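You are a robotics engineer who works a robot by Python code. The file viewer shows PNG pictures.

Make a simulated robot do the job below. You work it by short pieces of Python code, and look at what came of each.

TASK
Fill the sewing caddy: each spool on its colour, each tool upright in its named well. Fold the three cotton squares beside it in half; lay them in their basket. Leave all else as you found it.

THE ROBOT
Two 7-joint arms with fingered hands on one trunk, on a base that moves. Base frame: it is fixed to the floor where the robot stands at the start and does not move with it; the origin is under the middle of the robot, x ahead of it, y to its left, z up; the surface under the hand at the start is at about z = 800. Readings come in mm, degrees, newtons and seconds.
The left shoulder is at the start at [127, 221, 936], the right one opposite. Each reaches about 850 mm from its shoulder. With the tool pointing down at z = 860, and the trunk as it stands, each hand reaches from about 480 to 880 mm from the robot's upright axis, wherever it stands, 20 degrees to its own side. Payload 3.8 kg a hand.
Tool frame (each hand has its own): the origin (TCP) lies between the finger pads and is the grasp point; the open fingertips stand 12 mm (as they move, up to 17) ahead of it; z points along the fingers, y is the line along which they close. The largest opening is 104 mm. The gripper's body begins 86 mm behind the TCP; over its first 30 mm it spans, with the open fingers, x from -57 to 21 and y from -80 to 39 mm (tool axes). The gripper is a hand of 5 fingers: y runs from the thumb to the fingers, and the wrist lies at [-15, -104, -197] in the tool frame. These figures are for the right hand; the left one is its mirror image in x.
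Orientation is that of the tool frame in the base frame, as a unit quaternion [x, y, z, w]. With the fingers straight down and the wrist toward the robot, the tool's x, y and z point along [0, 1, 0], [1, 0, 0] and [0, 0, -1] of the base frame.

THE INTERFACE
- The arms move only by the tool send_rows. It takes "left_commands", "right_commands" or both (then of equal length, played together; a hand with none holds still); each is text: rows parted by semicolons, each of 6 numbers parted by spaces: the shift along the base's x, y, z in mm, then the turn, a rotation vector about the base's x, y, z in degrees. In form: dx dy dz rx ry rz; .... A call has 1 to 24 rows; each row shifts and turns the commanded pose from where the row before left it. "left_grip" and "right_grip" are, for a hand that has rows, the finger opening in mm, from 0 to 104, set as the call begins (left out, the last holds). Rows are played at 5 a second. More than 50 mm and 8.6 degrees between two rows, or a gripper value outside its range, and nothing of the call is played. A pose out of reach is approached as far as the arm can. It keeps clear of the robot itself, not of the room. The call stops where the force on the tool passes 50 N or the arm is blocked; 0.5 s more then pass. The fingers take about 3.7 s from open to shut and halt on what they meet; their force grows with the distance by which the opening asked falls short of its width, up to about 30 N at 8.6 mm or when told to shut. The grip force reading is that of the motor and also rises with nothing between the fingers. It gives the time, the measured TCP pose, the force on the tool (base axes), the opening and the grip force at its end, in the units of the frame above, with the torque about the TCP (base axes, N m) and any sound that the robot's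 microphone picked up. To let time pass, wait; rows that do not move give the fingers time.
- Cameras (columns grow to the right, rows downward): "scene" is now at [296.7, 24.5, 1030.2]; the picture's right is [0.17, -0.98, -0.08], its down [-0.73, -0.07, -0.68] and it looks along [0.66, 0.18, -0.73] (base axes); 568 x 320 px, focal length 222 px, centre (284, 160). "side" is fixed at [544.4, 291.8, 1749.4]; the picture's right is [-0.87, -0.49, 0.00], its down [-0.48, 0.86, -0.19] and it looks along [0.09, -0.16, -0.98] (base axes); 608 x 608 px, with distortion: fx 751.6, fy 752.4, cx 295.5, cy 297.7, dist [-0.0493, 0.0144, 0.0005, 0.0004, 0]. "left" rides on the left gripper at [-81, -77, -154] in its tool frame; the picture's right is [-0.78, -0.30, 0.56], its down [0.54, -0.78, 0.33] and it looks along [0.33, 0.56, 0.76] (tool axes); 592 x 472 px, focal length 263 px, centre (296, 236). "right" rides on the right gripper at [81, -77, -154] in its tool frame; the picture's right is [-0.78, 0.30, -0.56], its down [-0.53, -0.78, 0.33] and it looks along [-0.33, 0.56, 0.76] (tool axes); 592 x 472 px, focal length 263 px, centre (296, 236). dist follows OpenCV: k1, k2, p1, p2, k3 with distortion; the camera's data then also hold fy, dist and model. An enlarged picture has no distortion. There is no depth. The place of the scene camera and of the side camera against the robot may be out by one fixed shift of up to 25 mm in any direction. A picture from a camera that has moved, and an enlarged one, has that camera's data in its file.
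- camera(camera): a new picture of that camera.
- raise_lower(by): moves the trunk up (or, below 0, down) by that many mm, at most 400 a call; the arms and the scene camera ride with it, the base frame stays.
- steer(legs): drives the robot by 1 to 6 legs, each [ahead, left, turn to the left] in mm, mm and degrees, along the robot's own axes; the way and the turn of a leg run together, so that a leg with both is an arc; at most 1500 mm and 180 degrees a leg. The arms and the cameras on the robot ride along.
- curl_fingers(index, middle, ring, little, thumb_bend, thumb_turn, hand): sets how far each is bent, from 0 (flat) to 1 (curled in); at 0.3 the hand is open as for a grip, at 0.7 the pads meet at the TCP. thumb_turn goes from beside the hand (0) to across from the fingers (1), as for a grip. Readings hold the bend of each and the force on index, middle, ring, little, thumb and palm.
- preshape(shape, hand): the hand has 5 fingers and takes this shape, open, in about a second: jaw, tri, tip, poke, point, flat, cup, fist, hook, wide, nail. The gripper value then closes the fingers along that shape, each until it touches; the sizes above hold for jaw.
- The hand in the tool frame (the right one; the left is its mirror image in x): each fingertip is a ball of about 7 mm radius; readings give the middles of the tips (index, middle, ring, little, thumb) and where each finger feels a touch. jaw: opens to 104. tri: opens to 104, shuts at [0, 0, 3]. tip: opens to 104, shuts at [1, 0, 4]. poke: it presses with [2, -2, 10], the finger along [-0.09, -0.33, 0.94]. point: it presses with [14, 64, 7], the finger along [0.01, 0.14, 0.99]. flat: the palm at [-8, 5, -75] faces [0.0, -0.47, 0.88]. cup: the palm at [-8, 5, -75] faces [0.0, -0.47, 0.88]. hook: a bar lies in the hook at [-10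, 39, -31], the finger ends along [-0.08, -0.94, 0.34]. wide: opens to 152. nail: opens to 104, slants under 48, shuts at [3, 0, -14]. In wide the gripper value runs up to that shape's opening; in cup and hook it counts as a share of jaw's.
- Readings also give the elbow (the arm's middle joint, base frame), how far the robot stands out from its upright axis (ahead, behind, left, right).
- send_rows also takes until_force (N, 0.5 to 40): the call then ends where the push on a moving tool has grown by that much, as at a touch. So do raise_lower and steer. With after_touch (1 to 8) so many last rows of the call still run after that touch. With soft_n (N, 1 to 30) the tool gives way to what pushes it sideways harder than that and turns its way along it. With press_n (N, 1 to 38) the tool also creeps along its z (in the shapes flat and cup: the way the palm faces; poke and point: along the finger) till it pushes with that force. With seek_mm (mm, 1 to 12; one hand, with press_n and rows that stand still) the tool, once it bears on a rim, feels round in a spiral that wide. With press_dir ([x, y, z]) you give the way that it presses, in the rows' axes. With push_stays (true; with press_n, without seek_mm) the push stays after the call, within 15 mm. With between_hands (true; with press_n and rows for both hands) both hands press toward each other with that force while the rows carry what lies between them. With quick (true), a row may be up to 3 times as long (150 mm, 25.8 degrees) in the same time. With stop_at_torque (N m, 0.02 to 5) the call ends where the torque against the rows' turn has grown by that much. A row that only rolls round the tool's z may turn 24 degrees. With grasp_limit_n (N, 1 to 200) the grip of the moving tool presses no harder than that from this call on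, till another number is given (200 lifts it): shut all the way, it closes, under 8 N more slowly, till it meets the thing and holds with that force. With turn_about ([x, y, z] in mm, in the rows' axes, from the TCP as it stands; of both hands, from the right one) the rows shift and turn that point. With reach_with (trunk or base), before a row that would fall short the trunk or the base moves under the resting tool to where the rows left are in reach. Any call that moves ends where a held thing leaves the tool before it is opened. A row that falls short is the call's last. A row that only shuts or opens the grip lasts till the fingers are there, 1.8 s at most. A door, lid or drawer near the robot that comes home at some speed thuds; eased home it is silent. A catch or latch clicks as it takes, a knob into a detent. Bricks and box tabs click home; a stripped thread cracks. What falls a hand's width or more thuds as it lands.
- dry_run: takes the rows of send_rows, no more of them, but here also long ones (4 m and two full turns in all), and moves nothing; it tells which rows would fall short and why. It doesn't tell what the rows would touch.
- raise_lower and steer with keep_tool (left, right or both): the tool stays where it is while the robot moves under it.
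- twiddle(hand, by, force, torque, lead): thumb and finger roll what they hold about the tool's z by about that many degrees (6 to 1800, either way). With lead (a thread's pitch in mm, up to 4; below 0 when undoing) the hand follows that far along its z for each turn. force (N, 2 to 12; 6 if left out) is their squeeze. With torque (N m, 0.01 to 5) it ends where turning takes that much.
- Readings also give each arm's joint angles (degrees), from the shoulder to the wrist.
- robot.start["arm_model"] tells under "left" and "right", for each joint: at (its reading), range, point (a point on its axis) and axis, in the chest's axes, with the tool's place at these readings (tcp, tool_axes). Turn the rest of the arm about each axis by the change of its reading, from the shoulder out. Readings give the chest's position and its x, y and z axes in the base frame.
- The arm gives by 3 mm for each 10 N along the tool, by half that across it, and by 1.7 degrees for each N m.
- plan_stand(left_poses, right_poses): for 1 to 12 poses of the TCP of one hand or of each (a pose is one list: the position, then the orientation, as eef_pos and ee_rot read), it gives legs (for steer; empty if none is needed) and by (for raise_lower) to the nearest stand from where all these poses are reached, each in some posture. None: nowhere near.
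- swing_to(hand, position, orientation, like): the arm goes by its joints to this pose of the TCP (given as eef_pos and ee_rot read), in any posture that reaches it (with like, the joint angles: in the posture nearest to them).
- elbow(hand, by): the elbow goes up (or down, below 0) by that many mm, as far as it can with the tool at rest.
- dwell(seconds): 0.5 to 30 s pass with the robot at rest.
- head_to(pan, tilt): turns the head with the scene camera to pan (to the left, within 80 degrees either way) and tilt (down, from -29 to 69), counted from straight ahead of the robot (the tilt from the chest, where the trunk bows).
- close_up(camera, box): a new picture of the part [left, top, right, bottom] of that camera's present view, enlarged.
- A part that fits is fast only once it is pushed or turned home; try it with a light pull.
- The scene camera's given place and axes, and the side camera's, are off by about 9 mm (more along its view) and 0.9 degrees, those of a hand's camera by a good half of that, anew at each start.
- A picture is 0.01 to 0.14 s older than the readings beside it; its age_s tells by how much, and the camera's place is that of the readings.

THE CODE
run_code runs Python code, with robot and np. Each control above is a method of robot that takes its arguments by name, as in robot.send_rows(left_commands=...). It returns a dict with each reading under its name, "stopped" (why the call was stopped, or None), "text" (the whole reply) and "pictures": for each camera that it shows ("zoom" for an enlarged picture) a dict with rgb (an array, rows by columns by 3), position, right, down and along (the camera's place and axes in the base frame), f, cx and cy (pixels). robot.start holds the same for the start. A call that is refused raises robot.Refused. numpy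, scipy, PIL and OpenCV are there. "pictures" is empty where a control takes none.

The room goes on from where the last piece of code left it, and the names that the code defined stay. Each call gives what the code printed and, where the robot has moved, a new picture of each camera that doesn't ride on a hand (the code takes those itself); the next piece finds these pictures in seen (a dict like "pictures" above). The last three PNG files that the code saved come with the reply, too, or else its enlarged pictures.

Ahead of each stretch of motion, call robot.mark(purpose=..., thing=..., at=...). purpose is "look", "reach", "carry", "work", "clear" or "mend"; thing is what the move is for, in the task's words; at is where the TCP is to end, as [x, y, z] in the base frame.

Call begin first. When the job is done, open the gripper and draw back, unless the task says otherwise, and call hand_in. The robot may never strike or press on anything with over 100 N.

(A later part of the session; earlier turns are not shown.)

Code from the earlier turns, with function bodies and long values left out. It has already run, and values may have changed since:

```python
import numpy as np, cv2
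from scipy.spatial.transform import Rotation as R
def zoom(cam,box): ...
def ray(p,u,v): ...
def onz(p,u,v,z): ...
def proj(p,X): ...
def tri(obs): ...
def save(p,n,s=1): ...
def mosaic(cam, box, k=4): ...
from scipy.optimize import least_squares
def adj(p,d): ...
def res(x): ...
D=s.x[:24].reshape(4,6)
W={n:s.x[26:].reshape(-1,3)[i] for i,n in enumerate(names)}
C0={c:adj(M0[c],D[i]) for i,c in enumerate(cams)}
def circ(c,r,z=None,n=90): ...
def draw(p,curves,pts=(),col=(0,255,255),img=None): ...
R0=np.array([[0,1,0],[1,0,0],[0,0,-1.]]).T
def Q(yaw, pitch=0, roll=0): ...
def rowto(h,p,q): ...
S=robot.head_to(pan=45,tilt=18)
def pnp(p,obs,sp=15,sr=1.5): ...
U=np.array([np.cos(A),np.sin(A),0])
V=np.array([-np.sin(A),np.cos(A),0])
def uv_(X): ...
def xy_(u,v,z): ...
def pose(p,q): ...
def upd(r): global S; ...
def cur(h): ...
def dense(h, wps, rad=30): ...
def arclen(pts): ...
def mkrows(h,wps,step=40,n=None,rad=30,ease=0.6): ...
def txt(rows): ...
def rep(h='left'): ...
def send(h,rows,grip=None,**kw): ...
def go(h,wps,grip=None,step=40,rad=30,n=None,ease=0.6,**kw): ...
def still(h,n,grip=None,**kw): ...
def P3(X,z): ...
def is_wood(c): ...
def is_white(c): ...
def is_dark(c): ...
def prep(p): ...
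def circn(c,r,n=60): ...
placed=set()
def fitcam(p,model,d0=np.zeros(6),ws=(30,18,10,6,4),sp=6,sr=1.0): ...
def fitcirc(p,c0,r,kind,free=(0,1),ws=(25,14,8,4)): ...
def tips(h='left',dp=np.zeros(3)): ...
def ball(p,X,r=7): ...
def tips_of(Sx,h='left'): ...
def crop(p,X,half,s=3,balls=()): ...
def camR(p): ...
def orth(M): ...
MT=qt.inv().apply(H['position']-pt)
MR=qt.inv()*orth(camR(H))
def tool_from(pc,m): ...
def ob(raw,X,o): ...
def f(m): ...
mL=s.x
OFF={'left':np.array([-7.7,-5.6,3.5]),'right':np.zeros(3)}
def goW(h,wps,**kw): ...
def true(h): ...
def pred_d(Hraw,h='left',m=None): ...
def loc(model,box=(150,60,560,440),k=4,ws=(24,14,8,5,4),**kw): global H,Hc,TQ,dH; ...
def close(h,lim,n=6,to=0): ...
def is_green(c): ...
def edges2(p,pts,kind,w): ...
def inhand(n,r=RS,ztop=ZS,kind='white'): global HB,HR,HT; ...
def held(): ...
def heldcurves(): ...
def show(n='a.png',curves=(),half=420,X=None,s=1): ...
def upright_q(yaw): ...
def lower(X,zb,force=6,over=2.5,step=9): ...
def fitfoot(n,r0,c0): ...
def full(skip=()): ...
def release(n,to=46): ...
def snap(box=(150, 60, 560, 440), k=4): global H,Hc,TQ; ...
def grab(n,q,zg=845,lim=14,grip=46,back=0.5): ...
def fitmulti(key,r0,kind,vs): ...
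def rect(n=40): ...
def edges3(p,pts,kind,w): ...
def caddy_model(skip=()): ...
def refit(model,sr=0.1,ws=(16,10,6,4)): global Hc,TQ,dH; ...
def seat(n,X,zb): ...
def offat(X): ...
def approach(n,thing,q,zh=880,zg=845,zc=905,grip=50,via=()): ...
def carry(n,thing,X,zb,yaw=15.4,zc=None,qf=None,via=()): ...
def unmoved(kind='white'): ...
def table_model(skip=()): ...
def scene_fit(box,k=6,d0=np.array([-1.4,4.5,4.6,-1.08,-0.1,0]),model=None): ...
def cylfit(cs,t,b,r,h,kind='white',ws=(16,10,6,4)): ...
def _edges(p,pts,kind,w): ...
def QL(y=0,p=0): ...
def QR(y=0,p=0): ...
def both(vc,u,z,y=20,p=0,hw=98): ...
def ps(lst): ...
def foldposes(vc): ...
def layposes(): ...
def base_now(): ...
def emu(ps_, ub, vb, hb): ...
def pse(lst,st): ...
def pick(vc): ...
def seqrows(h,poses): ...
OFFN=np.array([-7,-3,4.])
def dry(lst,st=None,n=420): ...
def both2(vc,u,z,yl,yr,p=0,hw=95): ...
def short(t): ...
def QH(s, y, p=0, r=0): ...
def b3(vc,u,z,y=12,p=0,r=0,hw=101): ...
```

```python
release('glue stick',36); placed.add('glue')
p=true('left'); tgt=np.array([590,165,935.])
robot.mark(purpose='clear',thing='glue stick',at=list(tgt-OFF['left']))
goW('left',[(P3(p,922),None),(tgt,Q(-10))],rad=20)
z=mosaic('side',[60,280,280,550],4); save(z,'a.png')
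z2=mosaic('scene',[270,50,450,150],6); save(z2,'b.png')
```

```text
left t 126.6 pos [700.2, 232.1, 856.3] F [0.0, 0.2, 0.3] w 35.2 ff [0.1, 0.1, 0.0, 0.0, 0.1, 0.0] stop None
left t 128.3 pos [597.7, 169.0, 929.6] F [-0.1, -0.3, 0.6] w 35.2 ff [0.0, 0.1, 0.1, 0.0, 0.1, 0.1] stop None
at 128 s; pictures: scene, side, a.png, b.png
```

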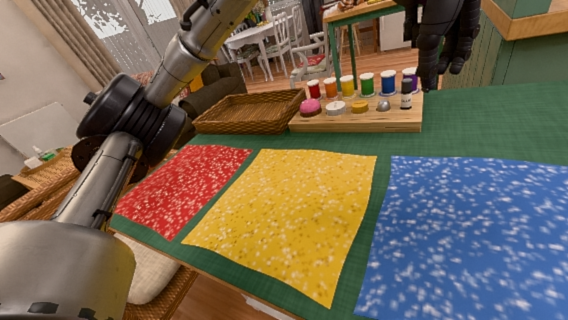

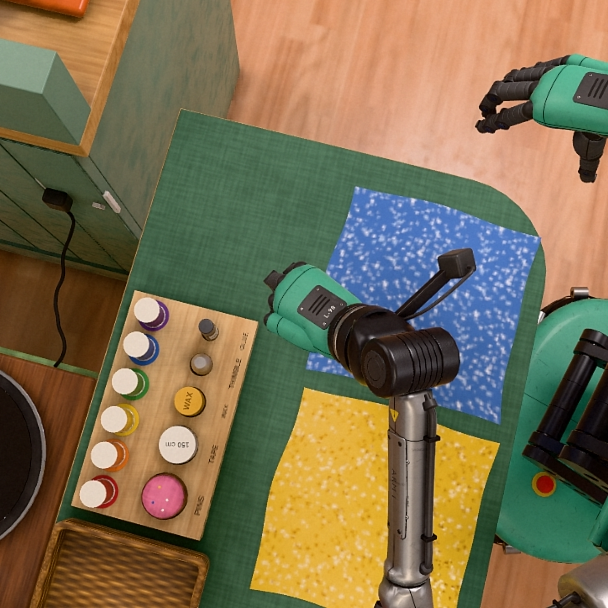

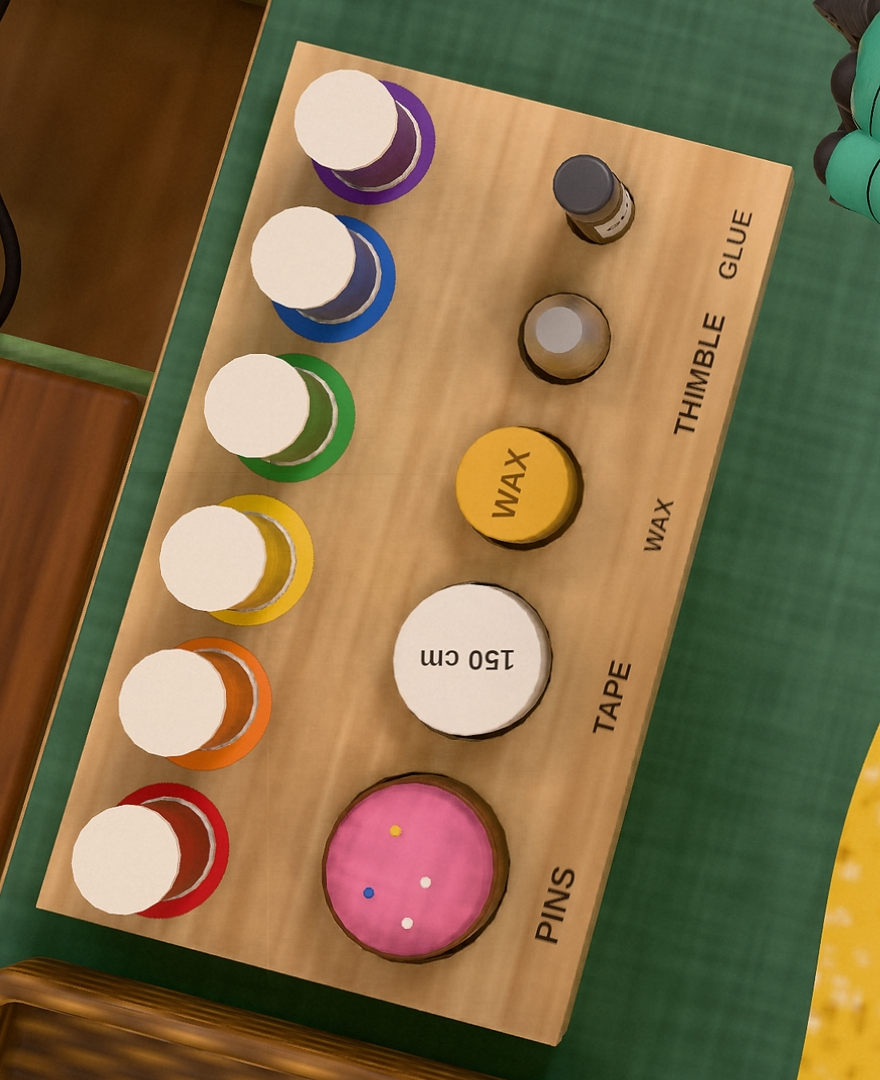

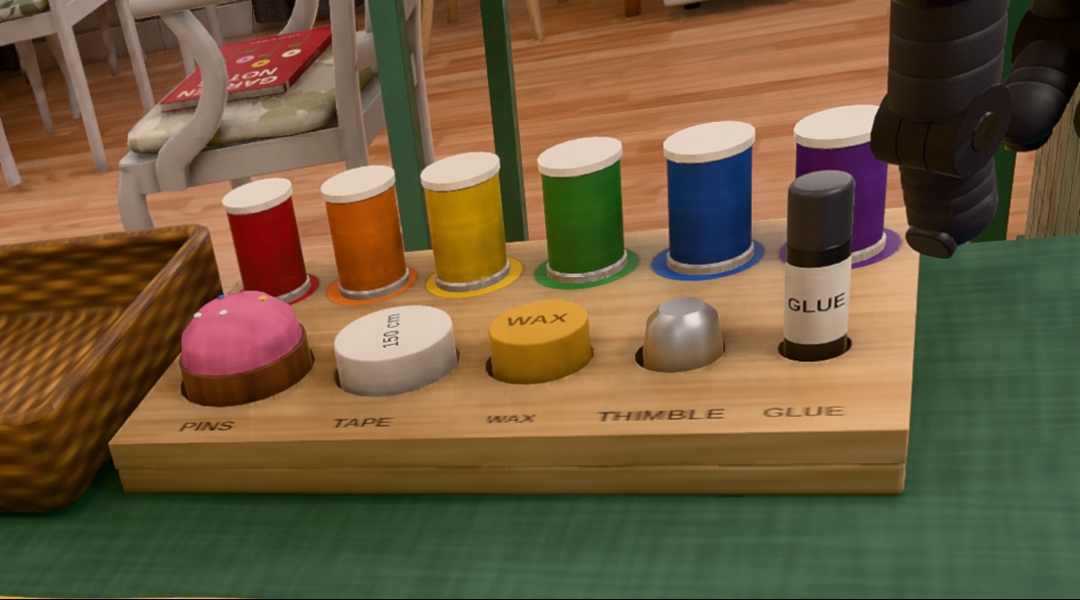

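```python
def drive(ub,vb,hb):
    b0,h0=base_now(); turn=15.4+hb-h0; d=R.from_euler('z',-(h0+turn/2),degrees=True).apply(xy_(ub,vb,0)-b0)
    r=upd(robot.steer(legs=[[round(float(d[0]),1),round(float(d[1]),1),round(float(turn),1)]])); b,h=base_now(); print('base',uv_(b),h-15.4,S['stopped'],S['time']); return r
robot.mark(purpose='reach',thing='blue cotton square',at=list(xy_(480,38,812)))
drive(-55,30,0)
upd(robot.head_to(pan=-3,tilt=20)); upd(robot.preshape(shape='tri',hand='right'))
print(uv_(cur('left')[0]),uv_(cur('right')[0]),S['left_joint angles'],S['right_joint angles'])
SD=mosaic('side',[280,160,570,450],3); SD=adj(SD,D[0]); save(SD,'a.png')
```

```text
base [-52.1  32.7   0. ] -0.20000000000000107 None 130.2
[546.7 195.1 929.7] [ 420.9  -46.8 1015.7] [125.3, 53.2, -71.1, 107.3, 78.4, -87.8, 43.3] [153.9, 40.8, -80.7, 113.2, -83.4, 99.4, -107.2]
at 133 s; pictures: scene, side, a.png
```

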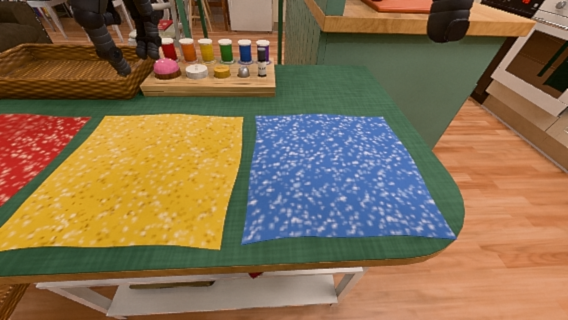

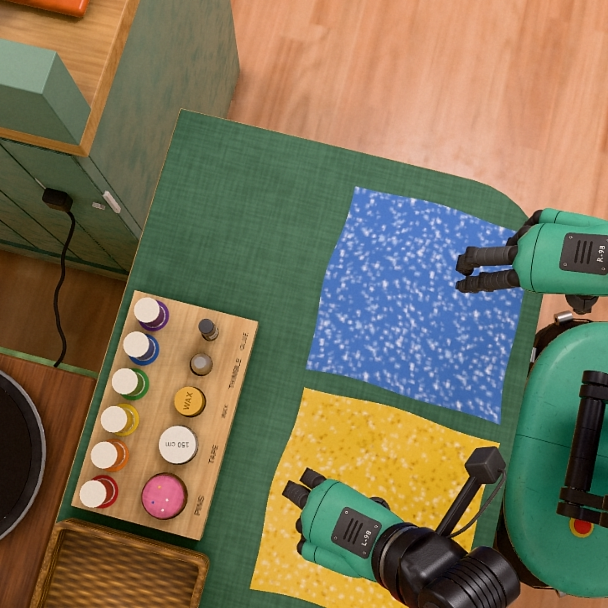

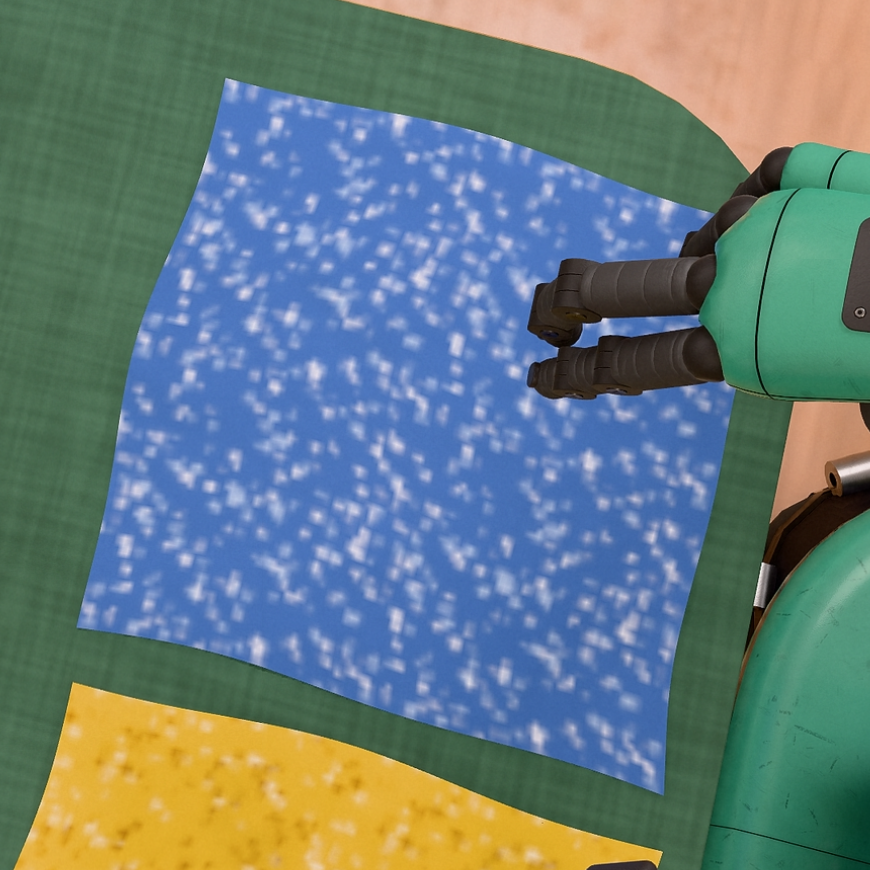

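```python
def ortho(p,u0,u1,v0,v1,z,s=2):
    # top view in table axes: up is away from the robot, left is left
    uu,vv=np.meshgrid(np.arange(u1,u0,-1/s),np.arange(v1,v0,-1/s),indexing='ij')
    X=uu[...,None]*U+vv[...,None]*V+[0,0,z]; px=proj(p,X.reshape(-1,3)).reshape(*uu.shape,2).astype(np.float32)
    im=cv2.remap(p['rgb'],px[...,0]-0.5,px[...,1]-0.5,cv2.INTER_LINEAR); im[((X-p['position'])@p['along'])<0]=0
    return im,uu,vv
def cmask(im,col):
    c=im.astype(float); r,g,b=c[...,0],c[...,1],c[...,2]
    m={'blue':(b>g*1.0)&(b>110),'yellow':(r>170)&(g>120)&(r>g),'red':(r>150)&(r>g*1.08)}[col].astype(np.uint8)
    m=cv2.morphologyEx(m,cv2.MORPH_OPEN,np.ones((3,3),np.uint8))
    cs,_=cv2.findContours(m,cv2.RETR_EXTERNAL,cv2.CHAIN_APPROX_NONE); c=max(cs,key=cv2.contourArea); m=np.zeros_like(m); cv2.drawContours(m,[c],-1,1,-1); return m
def outline(p,col,v0,v1,z=807.5):
    im,uu,vv=ortho(p,338,630,v0,v1,z); m=cmask(im,col)>0
    def at_v(v): j=np.abs(vv[0]-v).argmin(); u=uu[m[:,j],j]; return u.min(),u.max()
    def at_u(u): i=np.abs(uu[:,0]-u).argmin(); v=vv[i,m[i]]; return v.min(),v.max()
    a,b=at_u(480); print(col,'sides at mid',a,b,'| u range at pinches',at_v(a+21),at_v(b-21),'middle',at_v((a+b)/2))
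    return im,(np.mean(at_v(b-21)),b-21),(np.mean(at_v(a+21)),a+21)
imb,PL,PR=outline(C0['side'],'blue',-215,72); print(PL,PR)
HR0=mosaic('right',[0,0,592,472],2.5); save(HR0,'a.png')
ZA=mosaic('scene',[0,30,500,270],3); save(ZA,'b.png')
```

```text
blue sides at mid -192.5 57.5 | u range at pinches (np.float64(353.5), np.float64(601.0)) (np.float64(361.0), np.float64(605.5)) middle (np.float64(360.5), np.float64(611.0))
(np.float64(483.25), np.float64(36.5)) (np.float64(477.25), np.float64(-171.5))
at 133 s; pictures: a.png, b.png
```

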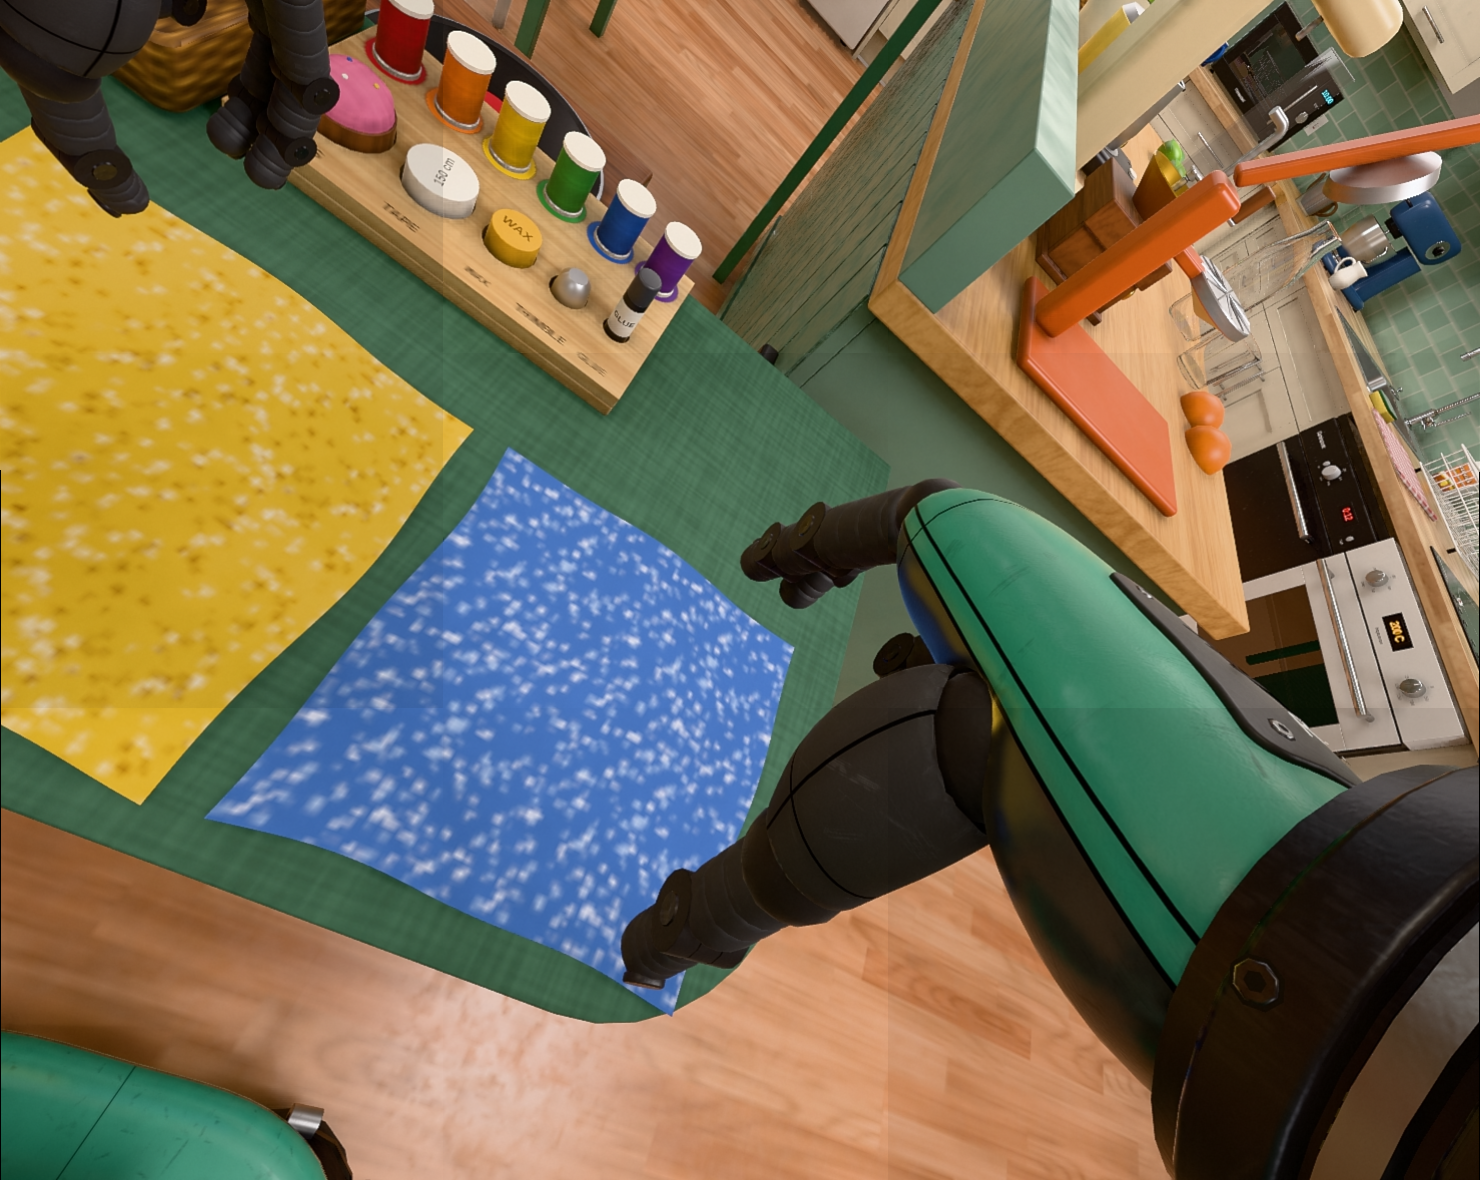

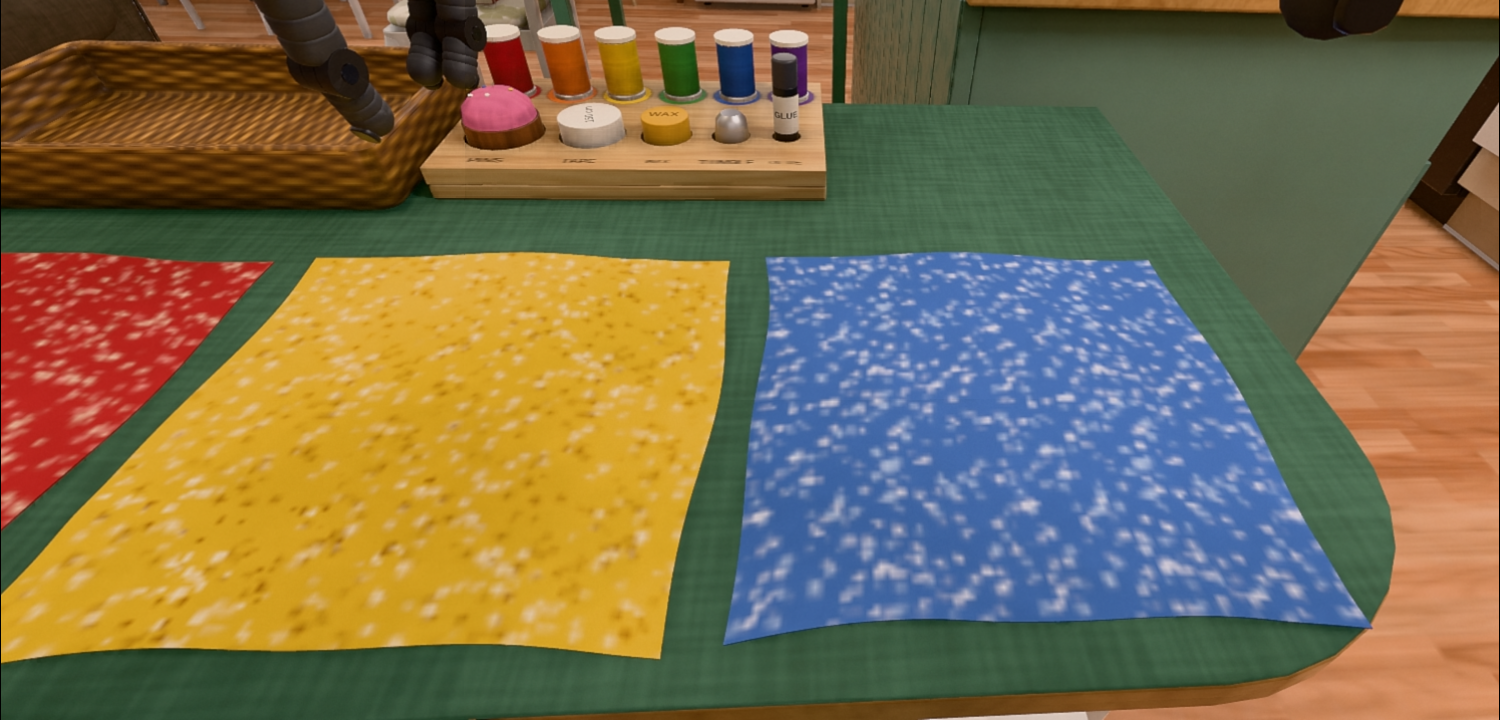

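```python
HRc,d,e=pnp(HR0,[('bFL',(509,447)),('bFR',(795,648)),('bNL',(205,818)),('bNR',(672,1016)),('yFR',(474,429)),('yNR',(140,805)),('cNR',(612,398)),('tFR',(890,466))],sp=8,sr=1); print(d,e.T)
ZAc,dS,e=pnp(ZA,[('bFL',(766,257)),('bFR',(1149,260)),('bNL',(723,645)),('bNR',(1372,628)),('yFR',(730,261)),('yNR',(660,659)),('yFL',(315,258)),('rFR',(274,262)),('cNR',(826,170)),('cFR',(821,84)),('cNL',(420,168))],sp=10,sr=1.2); print(dS,e.T)
pr,qr=cur('right'); MTs={'left':MT,'right':qr.inv().apply(HR0['position']-pr)}; MRs={'left':MR,'right':qr.inv()*orth(camR(HR0))}
def tool_from2(pc,m,h):
    mr=R.from_rotvec(np.radians(m[3:]))*MRs[h]; q=orth(camR(pc))*mr.inv(); return pc['position']-q.apply(MTs[h]+m[:3]),q
ft=np.array(S['right_fingertips'])
def f(m):
    p,q=tool_from2(HRc,m,'right'); o=[]
    for c,i,uv,sg in [(HRc,0,(762,562),2),(HRc,1,(800,589),2),(HRc,4,(650,950),3),(SD,0,(552,375),2.5)]: o+=list((proj(c,p+q.apply(ft[i]))-uv)/sg)
    return np.r_[o,np.degrees((q*qr.inv()).as_rotvec())/0.4,m[:3]/8,m[3:]/0.5]
s=least_squares(f,np.zeros(6)); MM={'left':mL,'right':s.x}; p,q=tool_from2(HRc,s.x,'right'); OFF['right']=p-pr; print(s.x,s.fun,OFF['right'],np.degrees((q*qr.inv()).as_rotvec()))
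T=tips(); print([ (proj(ZAc,t+OFF['left'])).round() for t in T[[0,1,4]]],[ (proj(HRc,t+OFF['left'])).round() for t in T[[0,1,4]]])
for t,a,b in zip(T[[0,1,4]],[(462,70),(427,69),(372,118)],[(268,165),(230,137),(125,192)]):
    X,e=tri([(ZAc,*a),(HRc,*b)]); print(X-t,np.round(e,1))
```

```text
[-1.  -3.1  8.4  0.3 -0.4  0.3] [[-0.6 -0.5 -0.3  0.3 -0.9  0.3  6.9  0.8]
 [-0.7 -1.   0.3 -0.4 -0.4  0.1  1.2  1.7]]
[-1.1  9.   8.  -1.   0.6 -0. ] [[ 0.  -0.5  0.3  0.3 -0.6 -0.5  1.4 -1.1  0.6 -0.1  0.4]
 [ 0.2  0.1 -0.2 -0.1 -0.1  0.1 -0.3  0.4  1.1 -1.5 -0.1]]
[-0.   2.9 -2.4 -0.1  0.1 -0.5] [-0.9 -1.1  1.   2.   1.4  0.2 -0.9  1.8  0.5 -0.8 -0.4 -0.   0.4 -0.3 -0.3  0.2 -1. ] [-3.1 -3.6  6.4] [ 0.2 -0.3 -0.2]
[array([459.,  75.]), array([422.,  71.]), array([365., 120.])] [array([261., 172.]), array([224., 135.]), array([111., 189.])]
[-3.7 -1.6  5.8] [0.2 0.2]
[-7.5 -5.2  6. ] [0.1 0.1]
[-5.4 -4.4  4.9] [0.6 0.6]
at 133 s; pictures: none, as the robot has not moved
```

```python
OFF['left']=np.array([-5.5,-3.7,5.5]); SG={'left':1,'right':-1}; HH=('left','right')
def rows2(wl,wr,step=40,rad=30,n=None,ease=0.6):
    wl=[(np.array(p,float)-OFF['left'],q) for p,q in wl]; wr=[(np.array(p,float)-OFF['right'],q) for p,q in wr]
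    if n is None: n=max(len(mkrows('left',wl,step,None,rad,ease)),len(mkrows('right',wr,step,None,rad,ease)))
    a,b=mkrows('left',wl,step,n,rad,ease),mkrows('right',wr,step,n,rad,ease); assert len(a)==len(b); return a,b
def send2(a,b,grip=None,check=True,**kw):
    if check:
        t=robot.dry_run(left_commands=txt(a),right_commands=txt(b))['text']
        if not t.startswith('every'): print(t); raise RuntimeError('out of reach')
    if grip is not None: kw.update(left_grip=grip,right_grip=grip)
    r=upd(robot.send_rows(left_commands=txt(a),right_commands=txt(b),**kw)); rep('left'); rep('right'); print('uv',uv_(true('left')),uv_(true('right'))); return r
def go2(wl,wr,grip=None,step=40,rad=30,n=None,ease=0.6,**kw): return send2(*rows2(wl,wr,step,rad,n,ease),grip,**kw)
qL,qR=QH(1,8,0,4),QH(-1,8,0,4)
robot.mark(purpose='reach',thing='blue cotton square',at=list(xy_(*PL,818)-OFF['left']))
go2([(xy_(PL[0]+5,PL[1]+10,875),qL),(xy_(*PL,838),qL)],[(xy_(PL[0]-10,PR[1],900),qR),(xy_(*PR,838),qR)],grip=40)
print(S['left_joint angles'],S['right_joint angles'],S['left_fingertips'],S['right_fingertips'])
def hcam(h,box=(0,0,592,472),k=2.5):
    z=mosaic(h,box,k); p,q=cur(h); m=MM[h]; pos=p+OFF[h]+q.apply(MTs[h]+m[:3]); Rm=(q*R.from_rotvec(np.radians(m[3:]))*MRs[h]).as_matrix()
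    return dict(z,position=pos,right=Rm[:,0],down=Rm[:,1],along=Rm[:,2])
def scam(box=(0,0,568,320),k=2.5): return adj(mosaic('scene',box,k),dS)
ZB=scam([180,40,480,260],4); CLh=hcam('left'); CRh=hcam('right')
cor=[W[k] for k in('bFL','bFR','bNL','bNR','yFR','yNR')]
save(draw(ZB,[ball(ZB,t) for h in HH for t in tips(h,OFF[h])[[0,1,4]]],cor),'a.png')
save(draw(CLh,[ball(CLh,t) for h in HH for t in tips(h,OFF[h])[[0,1,4]]],cor),'b.png')
save(draw(CRh,[ball(CRh,t) for h in HH for t in tips(h,OFF[h])[[0,1,4]]],cor),'c.png')
```

```text
left t 135.1 pos [462.0, 167.3, 832.5] F [-0.3, 0.0, 0.4] w 38.9 ff [0.1, 0.0, 0.1, 0.0, 0.1, 0.1] stop None
right t 135.1 pos [508.7, -35.0, 831.5] F [0.1, 0.0, -0.2] w 40.0 ff [0.2, 0.0, 0.0, 0.0, 0.0, 0.1] stop None
uv [483.6  36.5 838. ] [ 477.2 -171.5  837.9]
[119.8, 36.3, -79.4, 118.9, 64.9, -86.8, 75.7] [133.5, 73.7, -93.1, 129.0, -102.1, 70.7, -128.2] [[-8.9, 26.8, 3.6], [7.6, 26.8, 4.0], [24.7, -6.2, -55.3], [36.2, -8.1, -62.0], [0.3, -28.8, 2.8]] [[8.1, 26.6, 4.4], [-9.2, 26.9, 3.5], [-24.2, -6.3, -55.2], [-36.6, -7.5, -60.6], [0.8, -27.9, 3.6]]
at 135 s; pictures: scene, side, a.png, b.png, c.png
```

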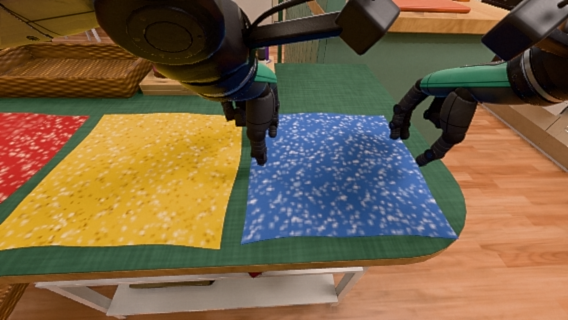

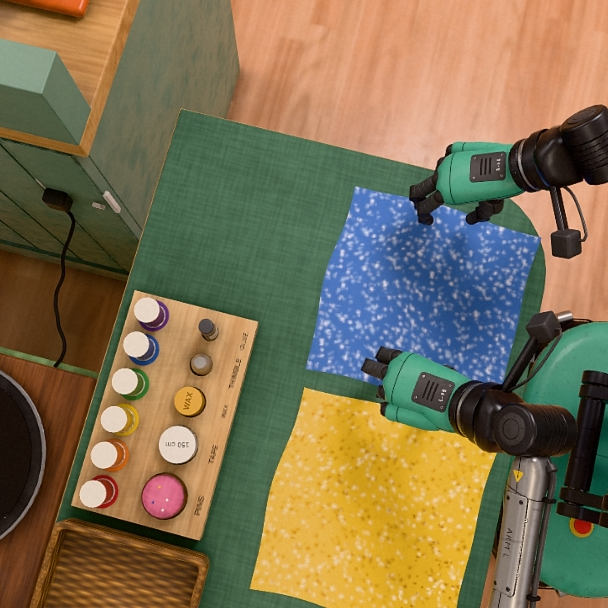

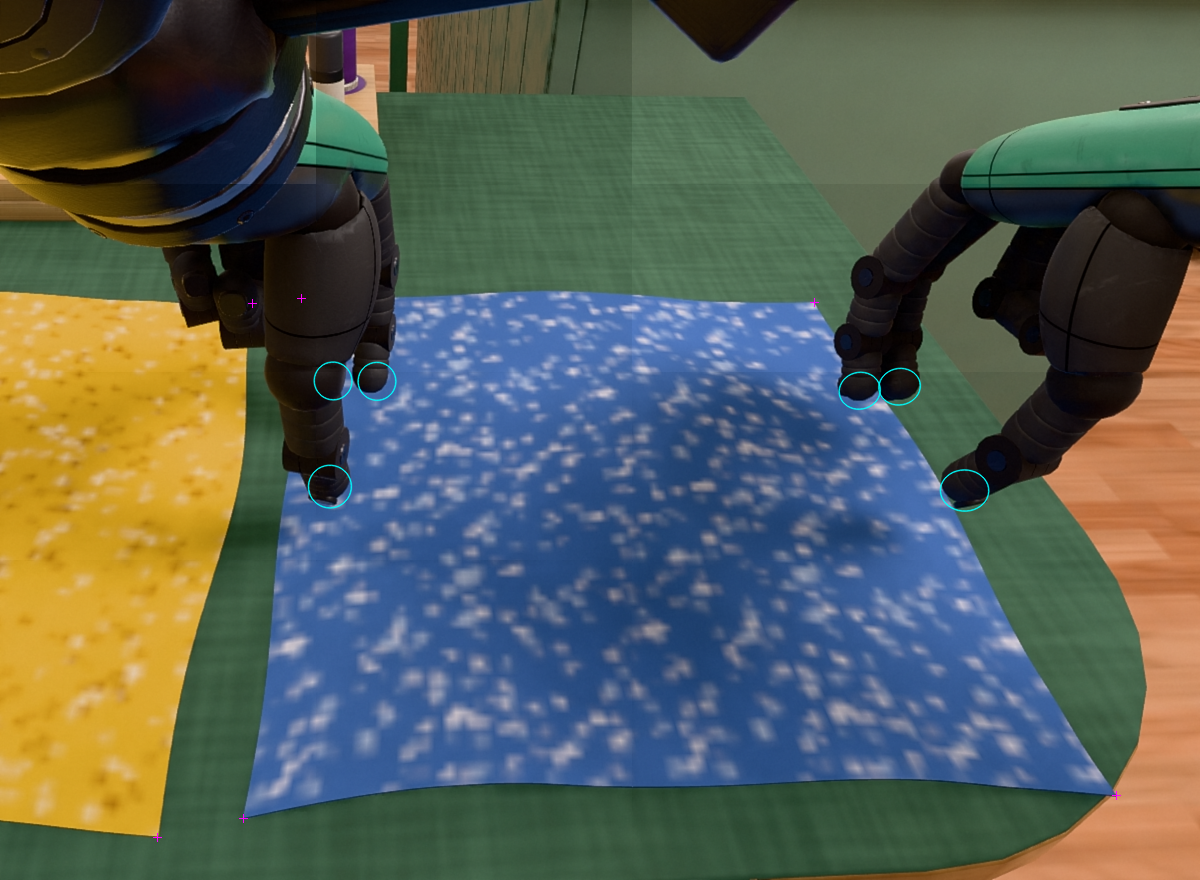

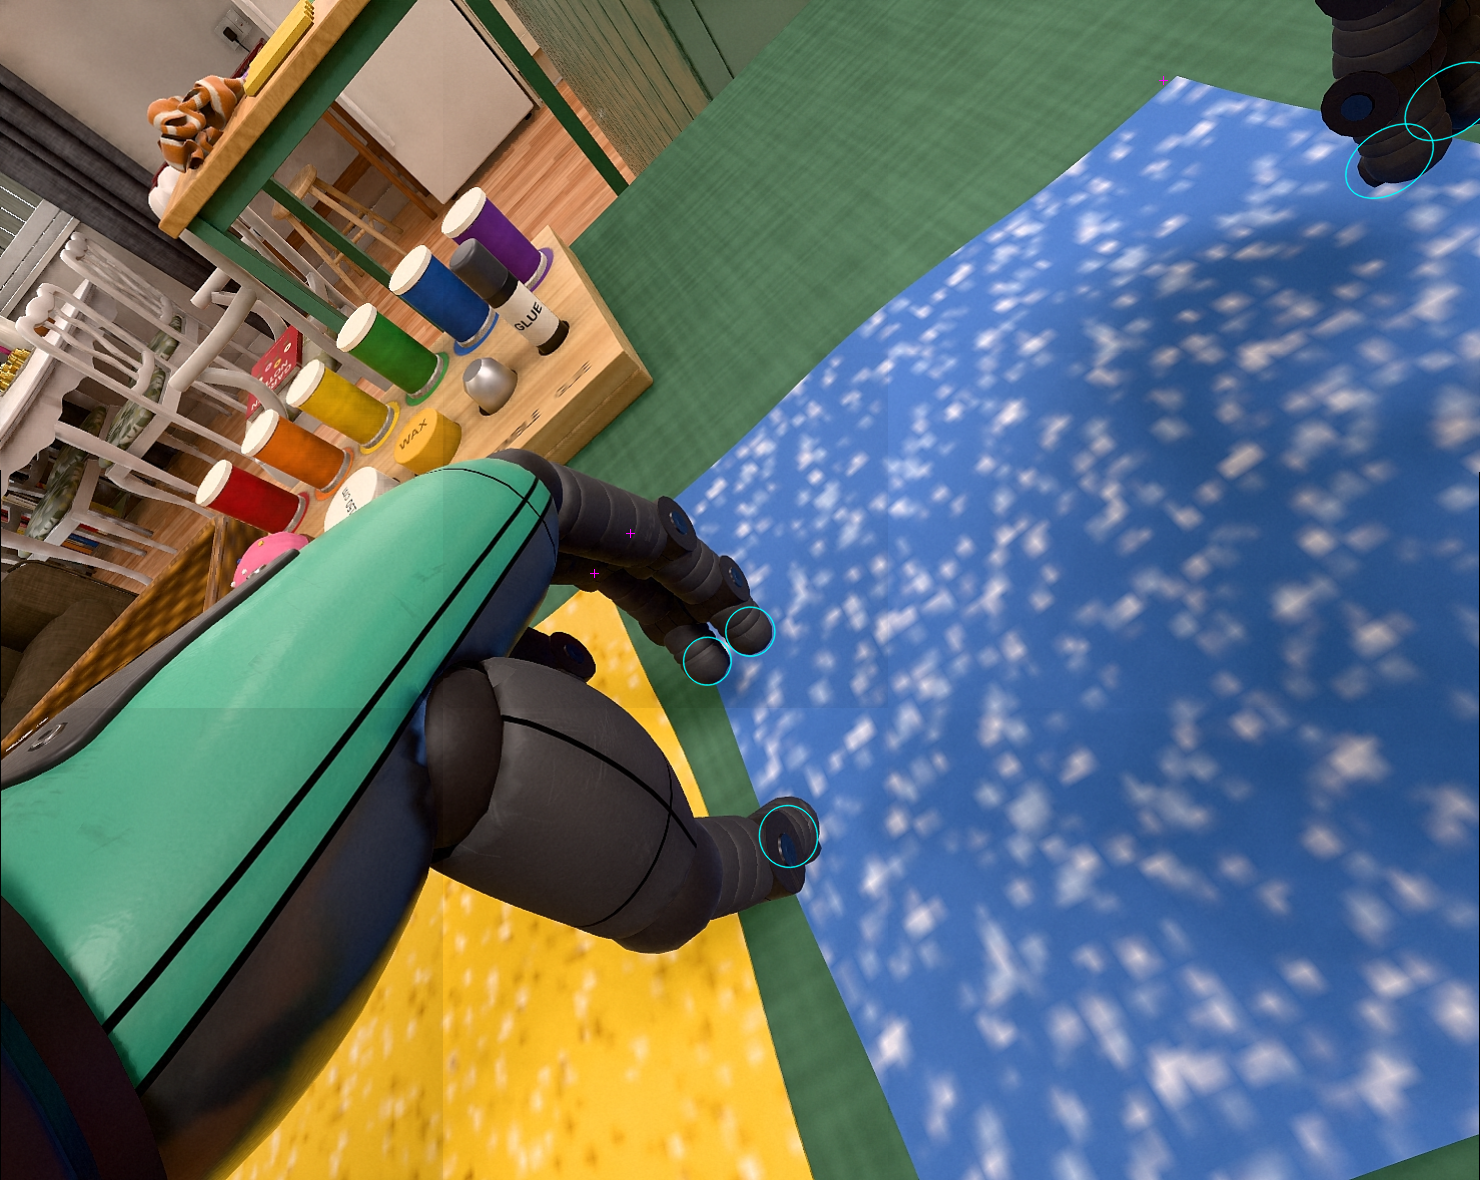

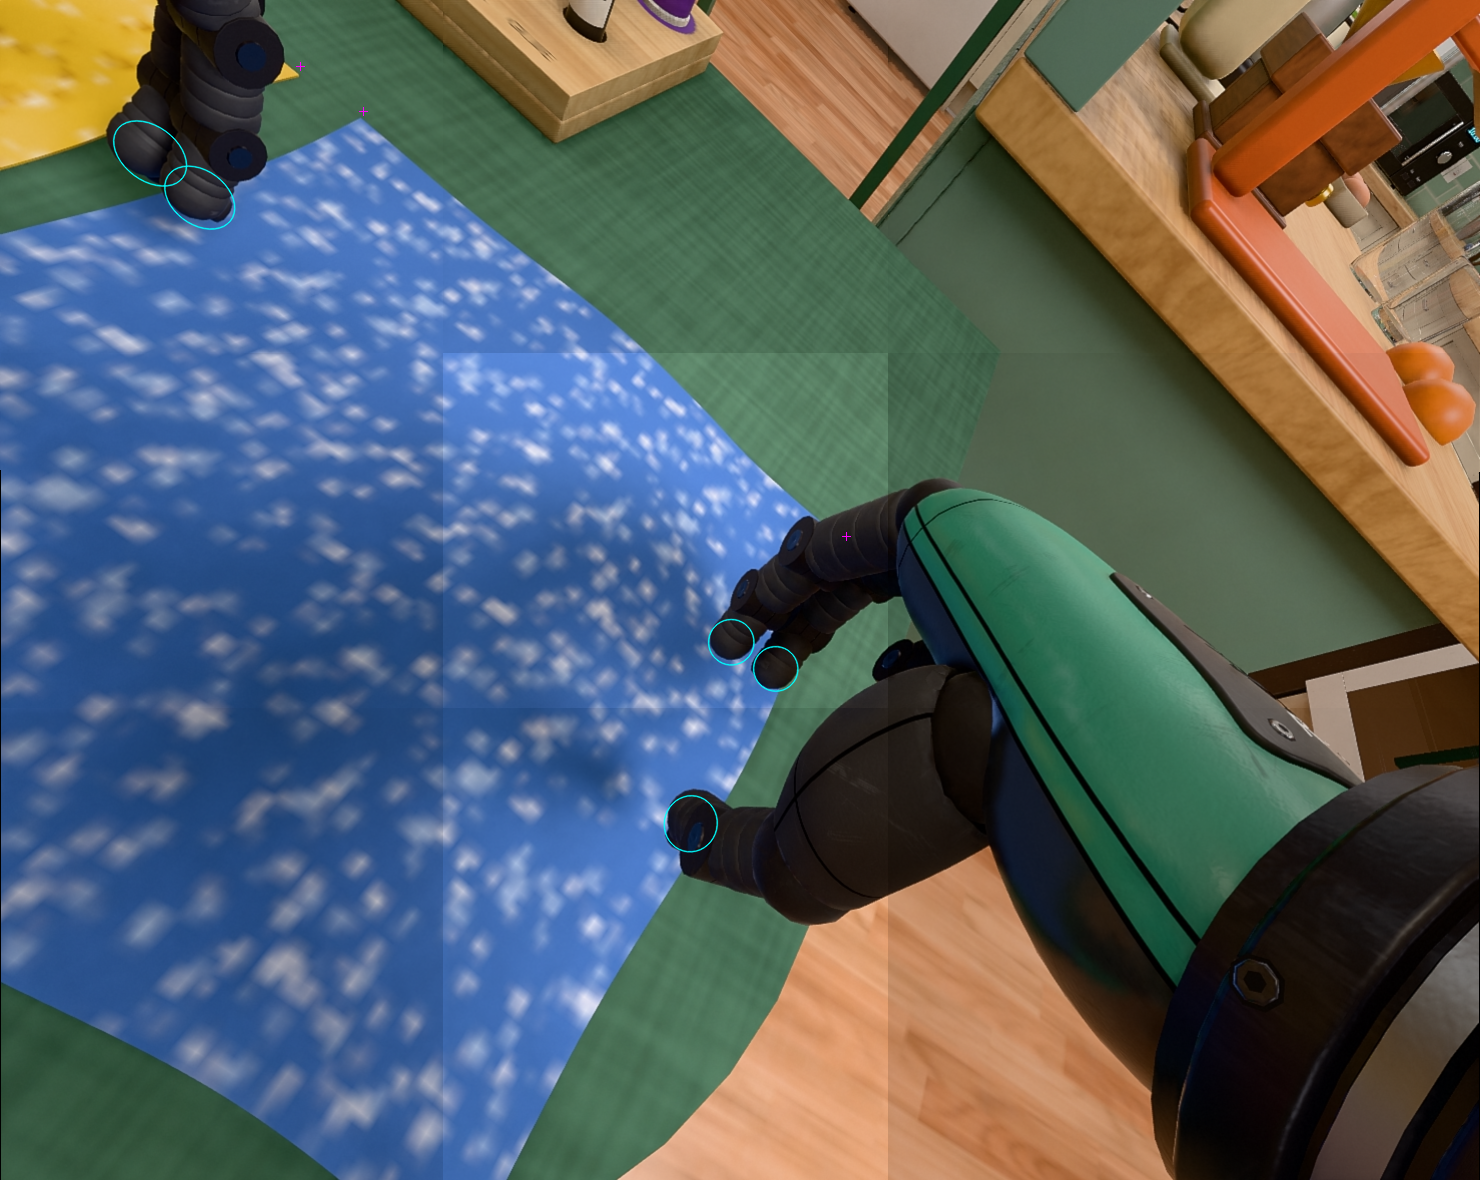

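```python
go2([(xy_(*PL,821.5),qL)],[(xy_(*PR,821.5),qR)],n=2)
robot.mark(purpose='work',thing='blue cotton square',at=list(xy_(*PL,817)-OFF['left']))
Z6=lambda n:np.zeros((n,6))
r=send2(Z6(5),Z6(5),check=False,press_n=7)
print(r['text'])
```

```text
left t 135.9 pos [460.7, 166.8, 815.5] F [-0.1, -0.1, 0.6] w 38.9 ff [0.0, 0.0, 0.1, 0.1, 0.0, 0.0] stop None
right t 135.9 pos [508.6, -35.0, 815.2] F [-0.3, 0.1, -0.1] w 40.0 ff [0.0, 0.0, 0.0, 0.1, 0.0, 0.0] stop None
uv [482.2  36.4 821. ] [ 477.1 -171.5  821.6]
left t 137.4 pos [460.6, 166.4, 810.4] F [0.0, -0.6, 7.9] w 41.4 ff [0.0, 0.0, 0.0, 0.1, 0.1, 0.1] stop None
right t 137.4 pos [508.0, -34.9, 810.0] F [0.1, -1.0, 10.2] w 39.8 ff [0.0, 0.0, 0.0, 0.0, 0.0, 0.0] stop None
uv [482.   36.  815.9] [ 476.5 -171.2  816.4]
time: 137.4
left_eef_pos: [460.6, 166.4, 810.4]
left_ee_rot: [0.659, 0.751, -0.018, 0.029]
left_contact_force: [0.0, -0.6, 7.9]
left_mean force: [0.2, -0.22, 4.52]
left_wrist_torque: [0.1, 0.22, 0.04]
left_grip_width: 41.4
left_finger_force: 0.0
left_shape: tri
left_bend: [0.55, 0.55, 0.95, 0.96, 0.54, 1.0]
left_finger forces: [0.0, 0.0, 0.0, 0.1, 0.1, 0.1]
left_fingertips: [[-8.9, 26.8, 3.6], [8.6, 27.1, 2.7], [24.7, -6.2, -55.3], [36.2, -8.1, -62.0], [-0.8, -27.1, 2.9]]
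left_joint angles: [117.3, 36.7, -81.0, 119.9, 61.8, -85.3, 76.7]
left_elbow: [208.9, 473.0, 954.9]
right_eef_pos: [508.0, -34.9, 810.0]
right_ee_rot: [0.546, 0.837, 0.022, -0.024]
right_contact_force: [0.1, -1.0, 10.2]
right_mean force: [0.02, -0.43, 5.15]
right_wrist_torque: [-0.12, 0.27, 0.02]
right_grip_width: 39.8
right_finger_force: 0.1
right_shape: tri
right_bend: [0.55, 0.55, 0.95, 0.96, 0.55, 1.0]
right_finger forces: [0.0, 0.0, 0.0, 0.0, 0.0, 0.0]
right_fingertips: [[8.1, 26.6, 4.4], [-8.4, 26.7, 4.1], [-24.2, -6.3, -55.2], [-36.6, -7.5, -60.6], [0.0, -26.5, 3.3]]
right_joint angles: [130.6, 74.2, -94.3, 130.0, -105.7, 68.4, -127.6]
right_elbow: [290.1, -401.2, 966.1]
left joints allow a turn about the tool's z of: [220.0, -140.0]
right joints allow a turn about the tool's z of: [320.0, -30.0]
trunk travel left (down, up): [-52.0, 405.0]
robot x, y, heading: [-58.8, 17.6, 15.2]
stands out: [610.0, 380.0, 430.0, 560.0]
chest position: [26.0, 39.9, 954.2]
chest axes: [[0.8806, 0.2338, -0.4121], [-0.2567, 0.9665, -0.0002], [0.3982, 0.1059, 0.9111]]
head pan, tilt: [-3.0, 20.0]
at 137 s; pictures: scene, side
```

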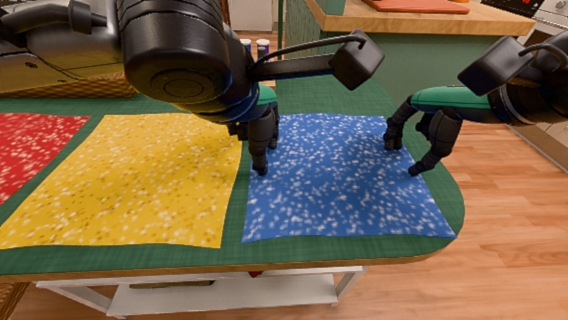

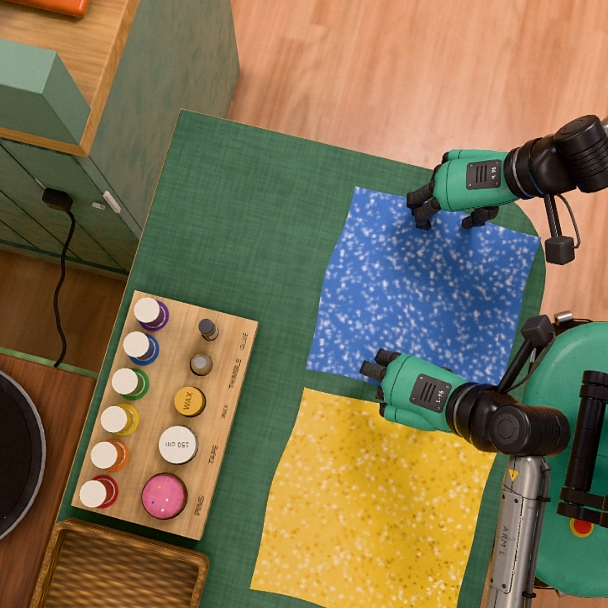

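```python
for h in HH:
    F_=np.array(S[h+'_contact_force']); T_=np.array(S[h+'_wrist_torque']); print(h,uv_(np.array([-T_[1],T_[0],0])/F_[2]*1000), tips(h,OFF[h])[[0,1,4],2])
save(zoom('scene',[360,110,460,190]),'a.png',1.5)
save(zoom('left',[240,0,592,120]),'b.png',1.5)
save(zoom('right',[0,0,200,160]),'c.png',1.3)
```

```text
left [-23.5  19.6   0. ] [813.2 812.9 812.8]
right [-28.6  -4.3   0. ] [812.8 812.  812.8]
at 137 s; pictures: a.png, b.png, c.png
```

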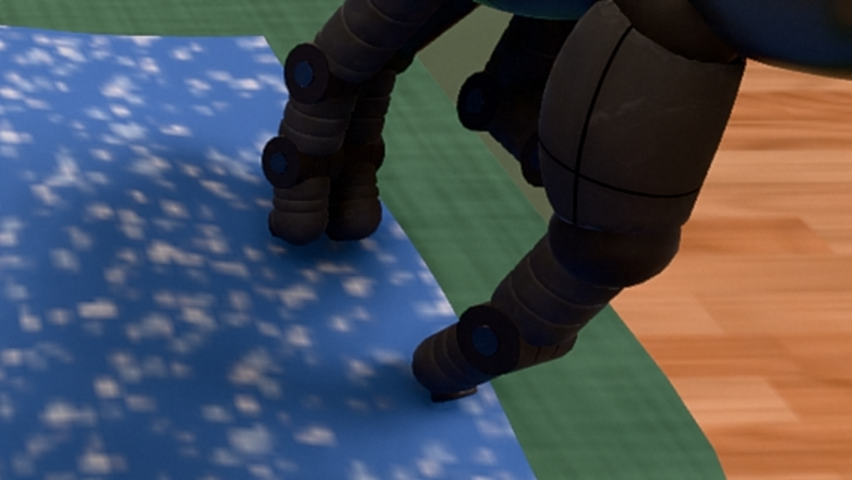

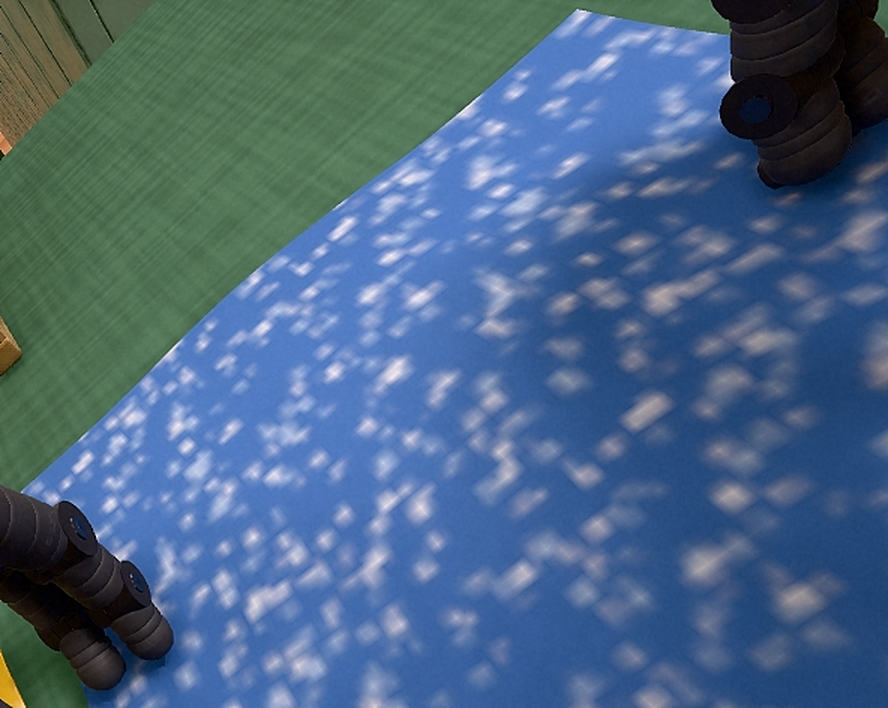

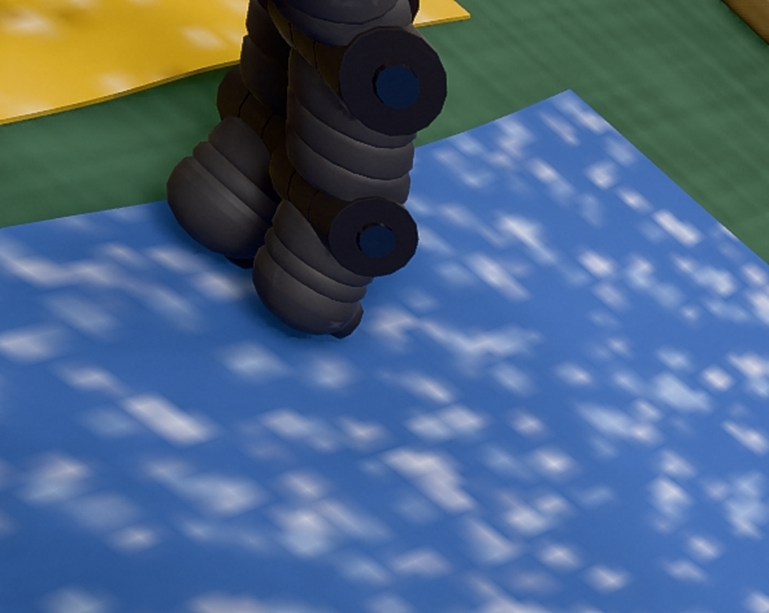

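```python
def cop():
    for h in HH:
        F_=np.array(S[h+'_contact_force']); T_=np.array(S[h+'_wrist_torque']); print(h,'F',F_,'bears at',uv_(np.array([-T_[1],T_[0],0])/F_[2]*1000)[:2],S.get(h+'_touch') if h+'_touch:' in S['text'] else '')
a=np.array([np.r_[0,0,0,V*1.25]]*2+[np.zeros(6)]*2)
send2(a,a,check=False,press_n=7); cop()
```

```text
left t 138.7 pos [461.6, 167.2, 811.1] F [0.2, 2.0, 8.0] w 41.1 ff [0.1, 0.0, 0.0, 0.0, 0.0, 0.0] stop None
right t 138.7 pos [508.9, -34.6, 810.5] F [1.2, -0.7, 6.3] w 39.4 ff [0.0, 0.1, 0.0, 0.1, 0.0, 0.1] stop None
uv [483.1  36.5 816.6] [ 477.5 -171.2  816.9]
left F [0.2 2.  8. ] bears at [26.   9.7] 
right F [ 1.2 -0.7  6.3] bears at [ 34.8 -11.2]
at 139 s; pictures: scene, side
```

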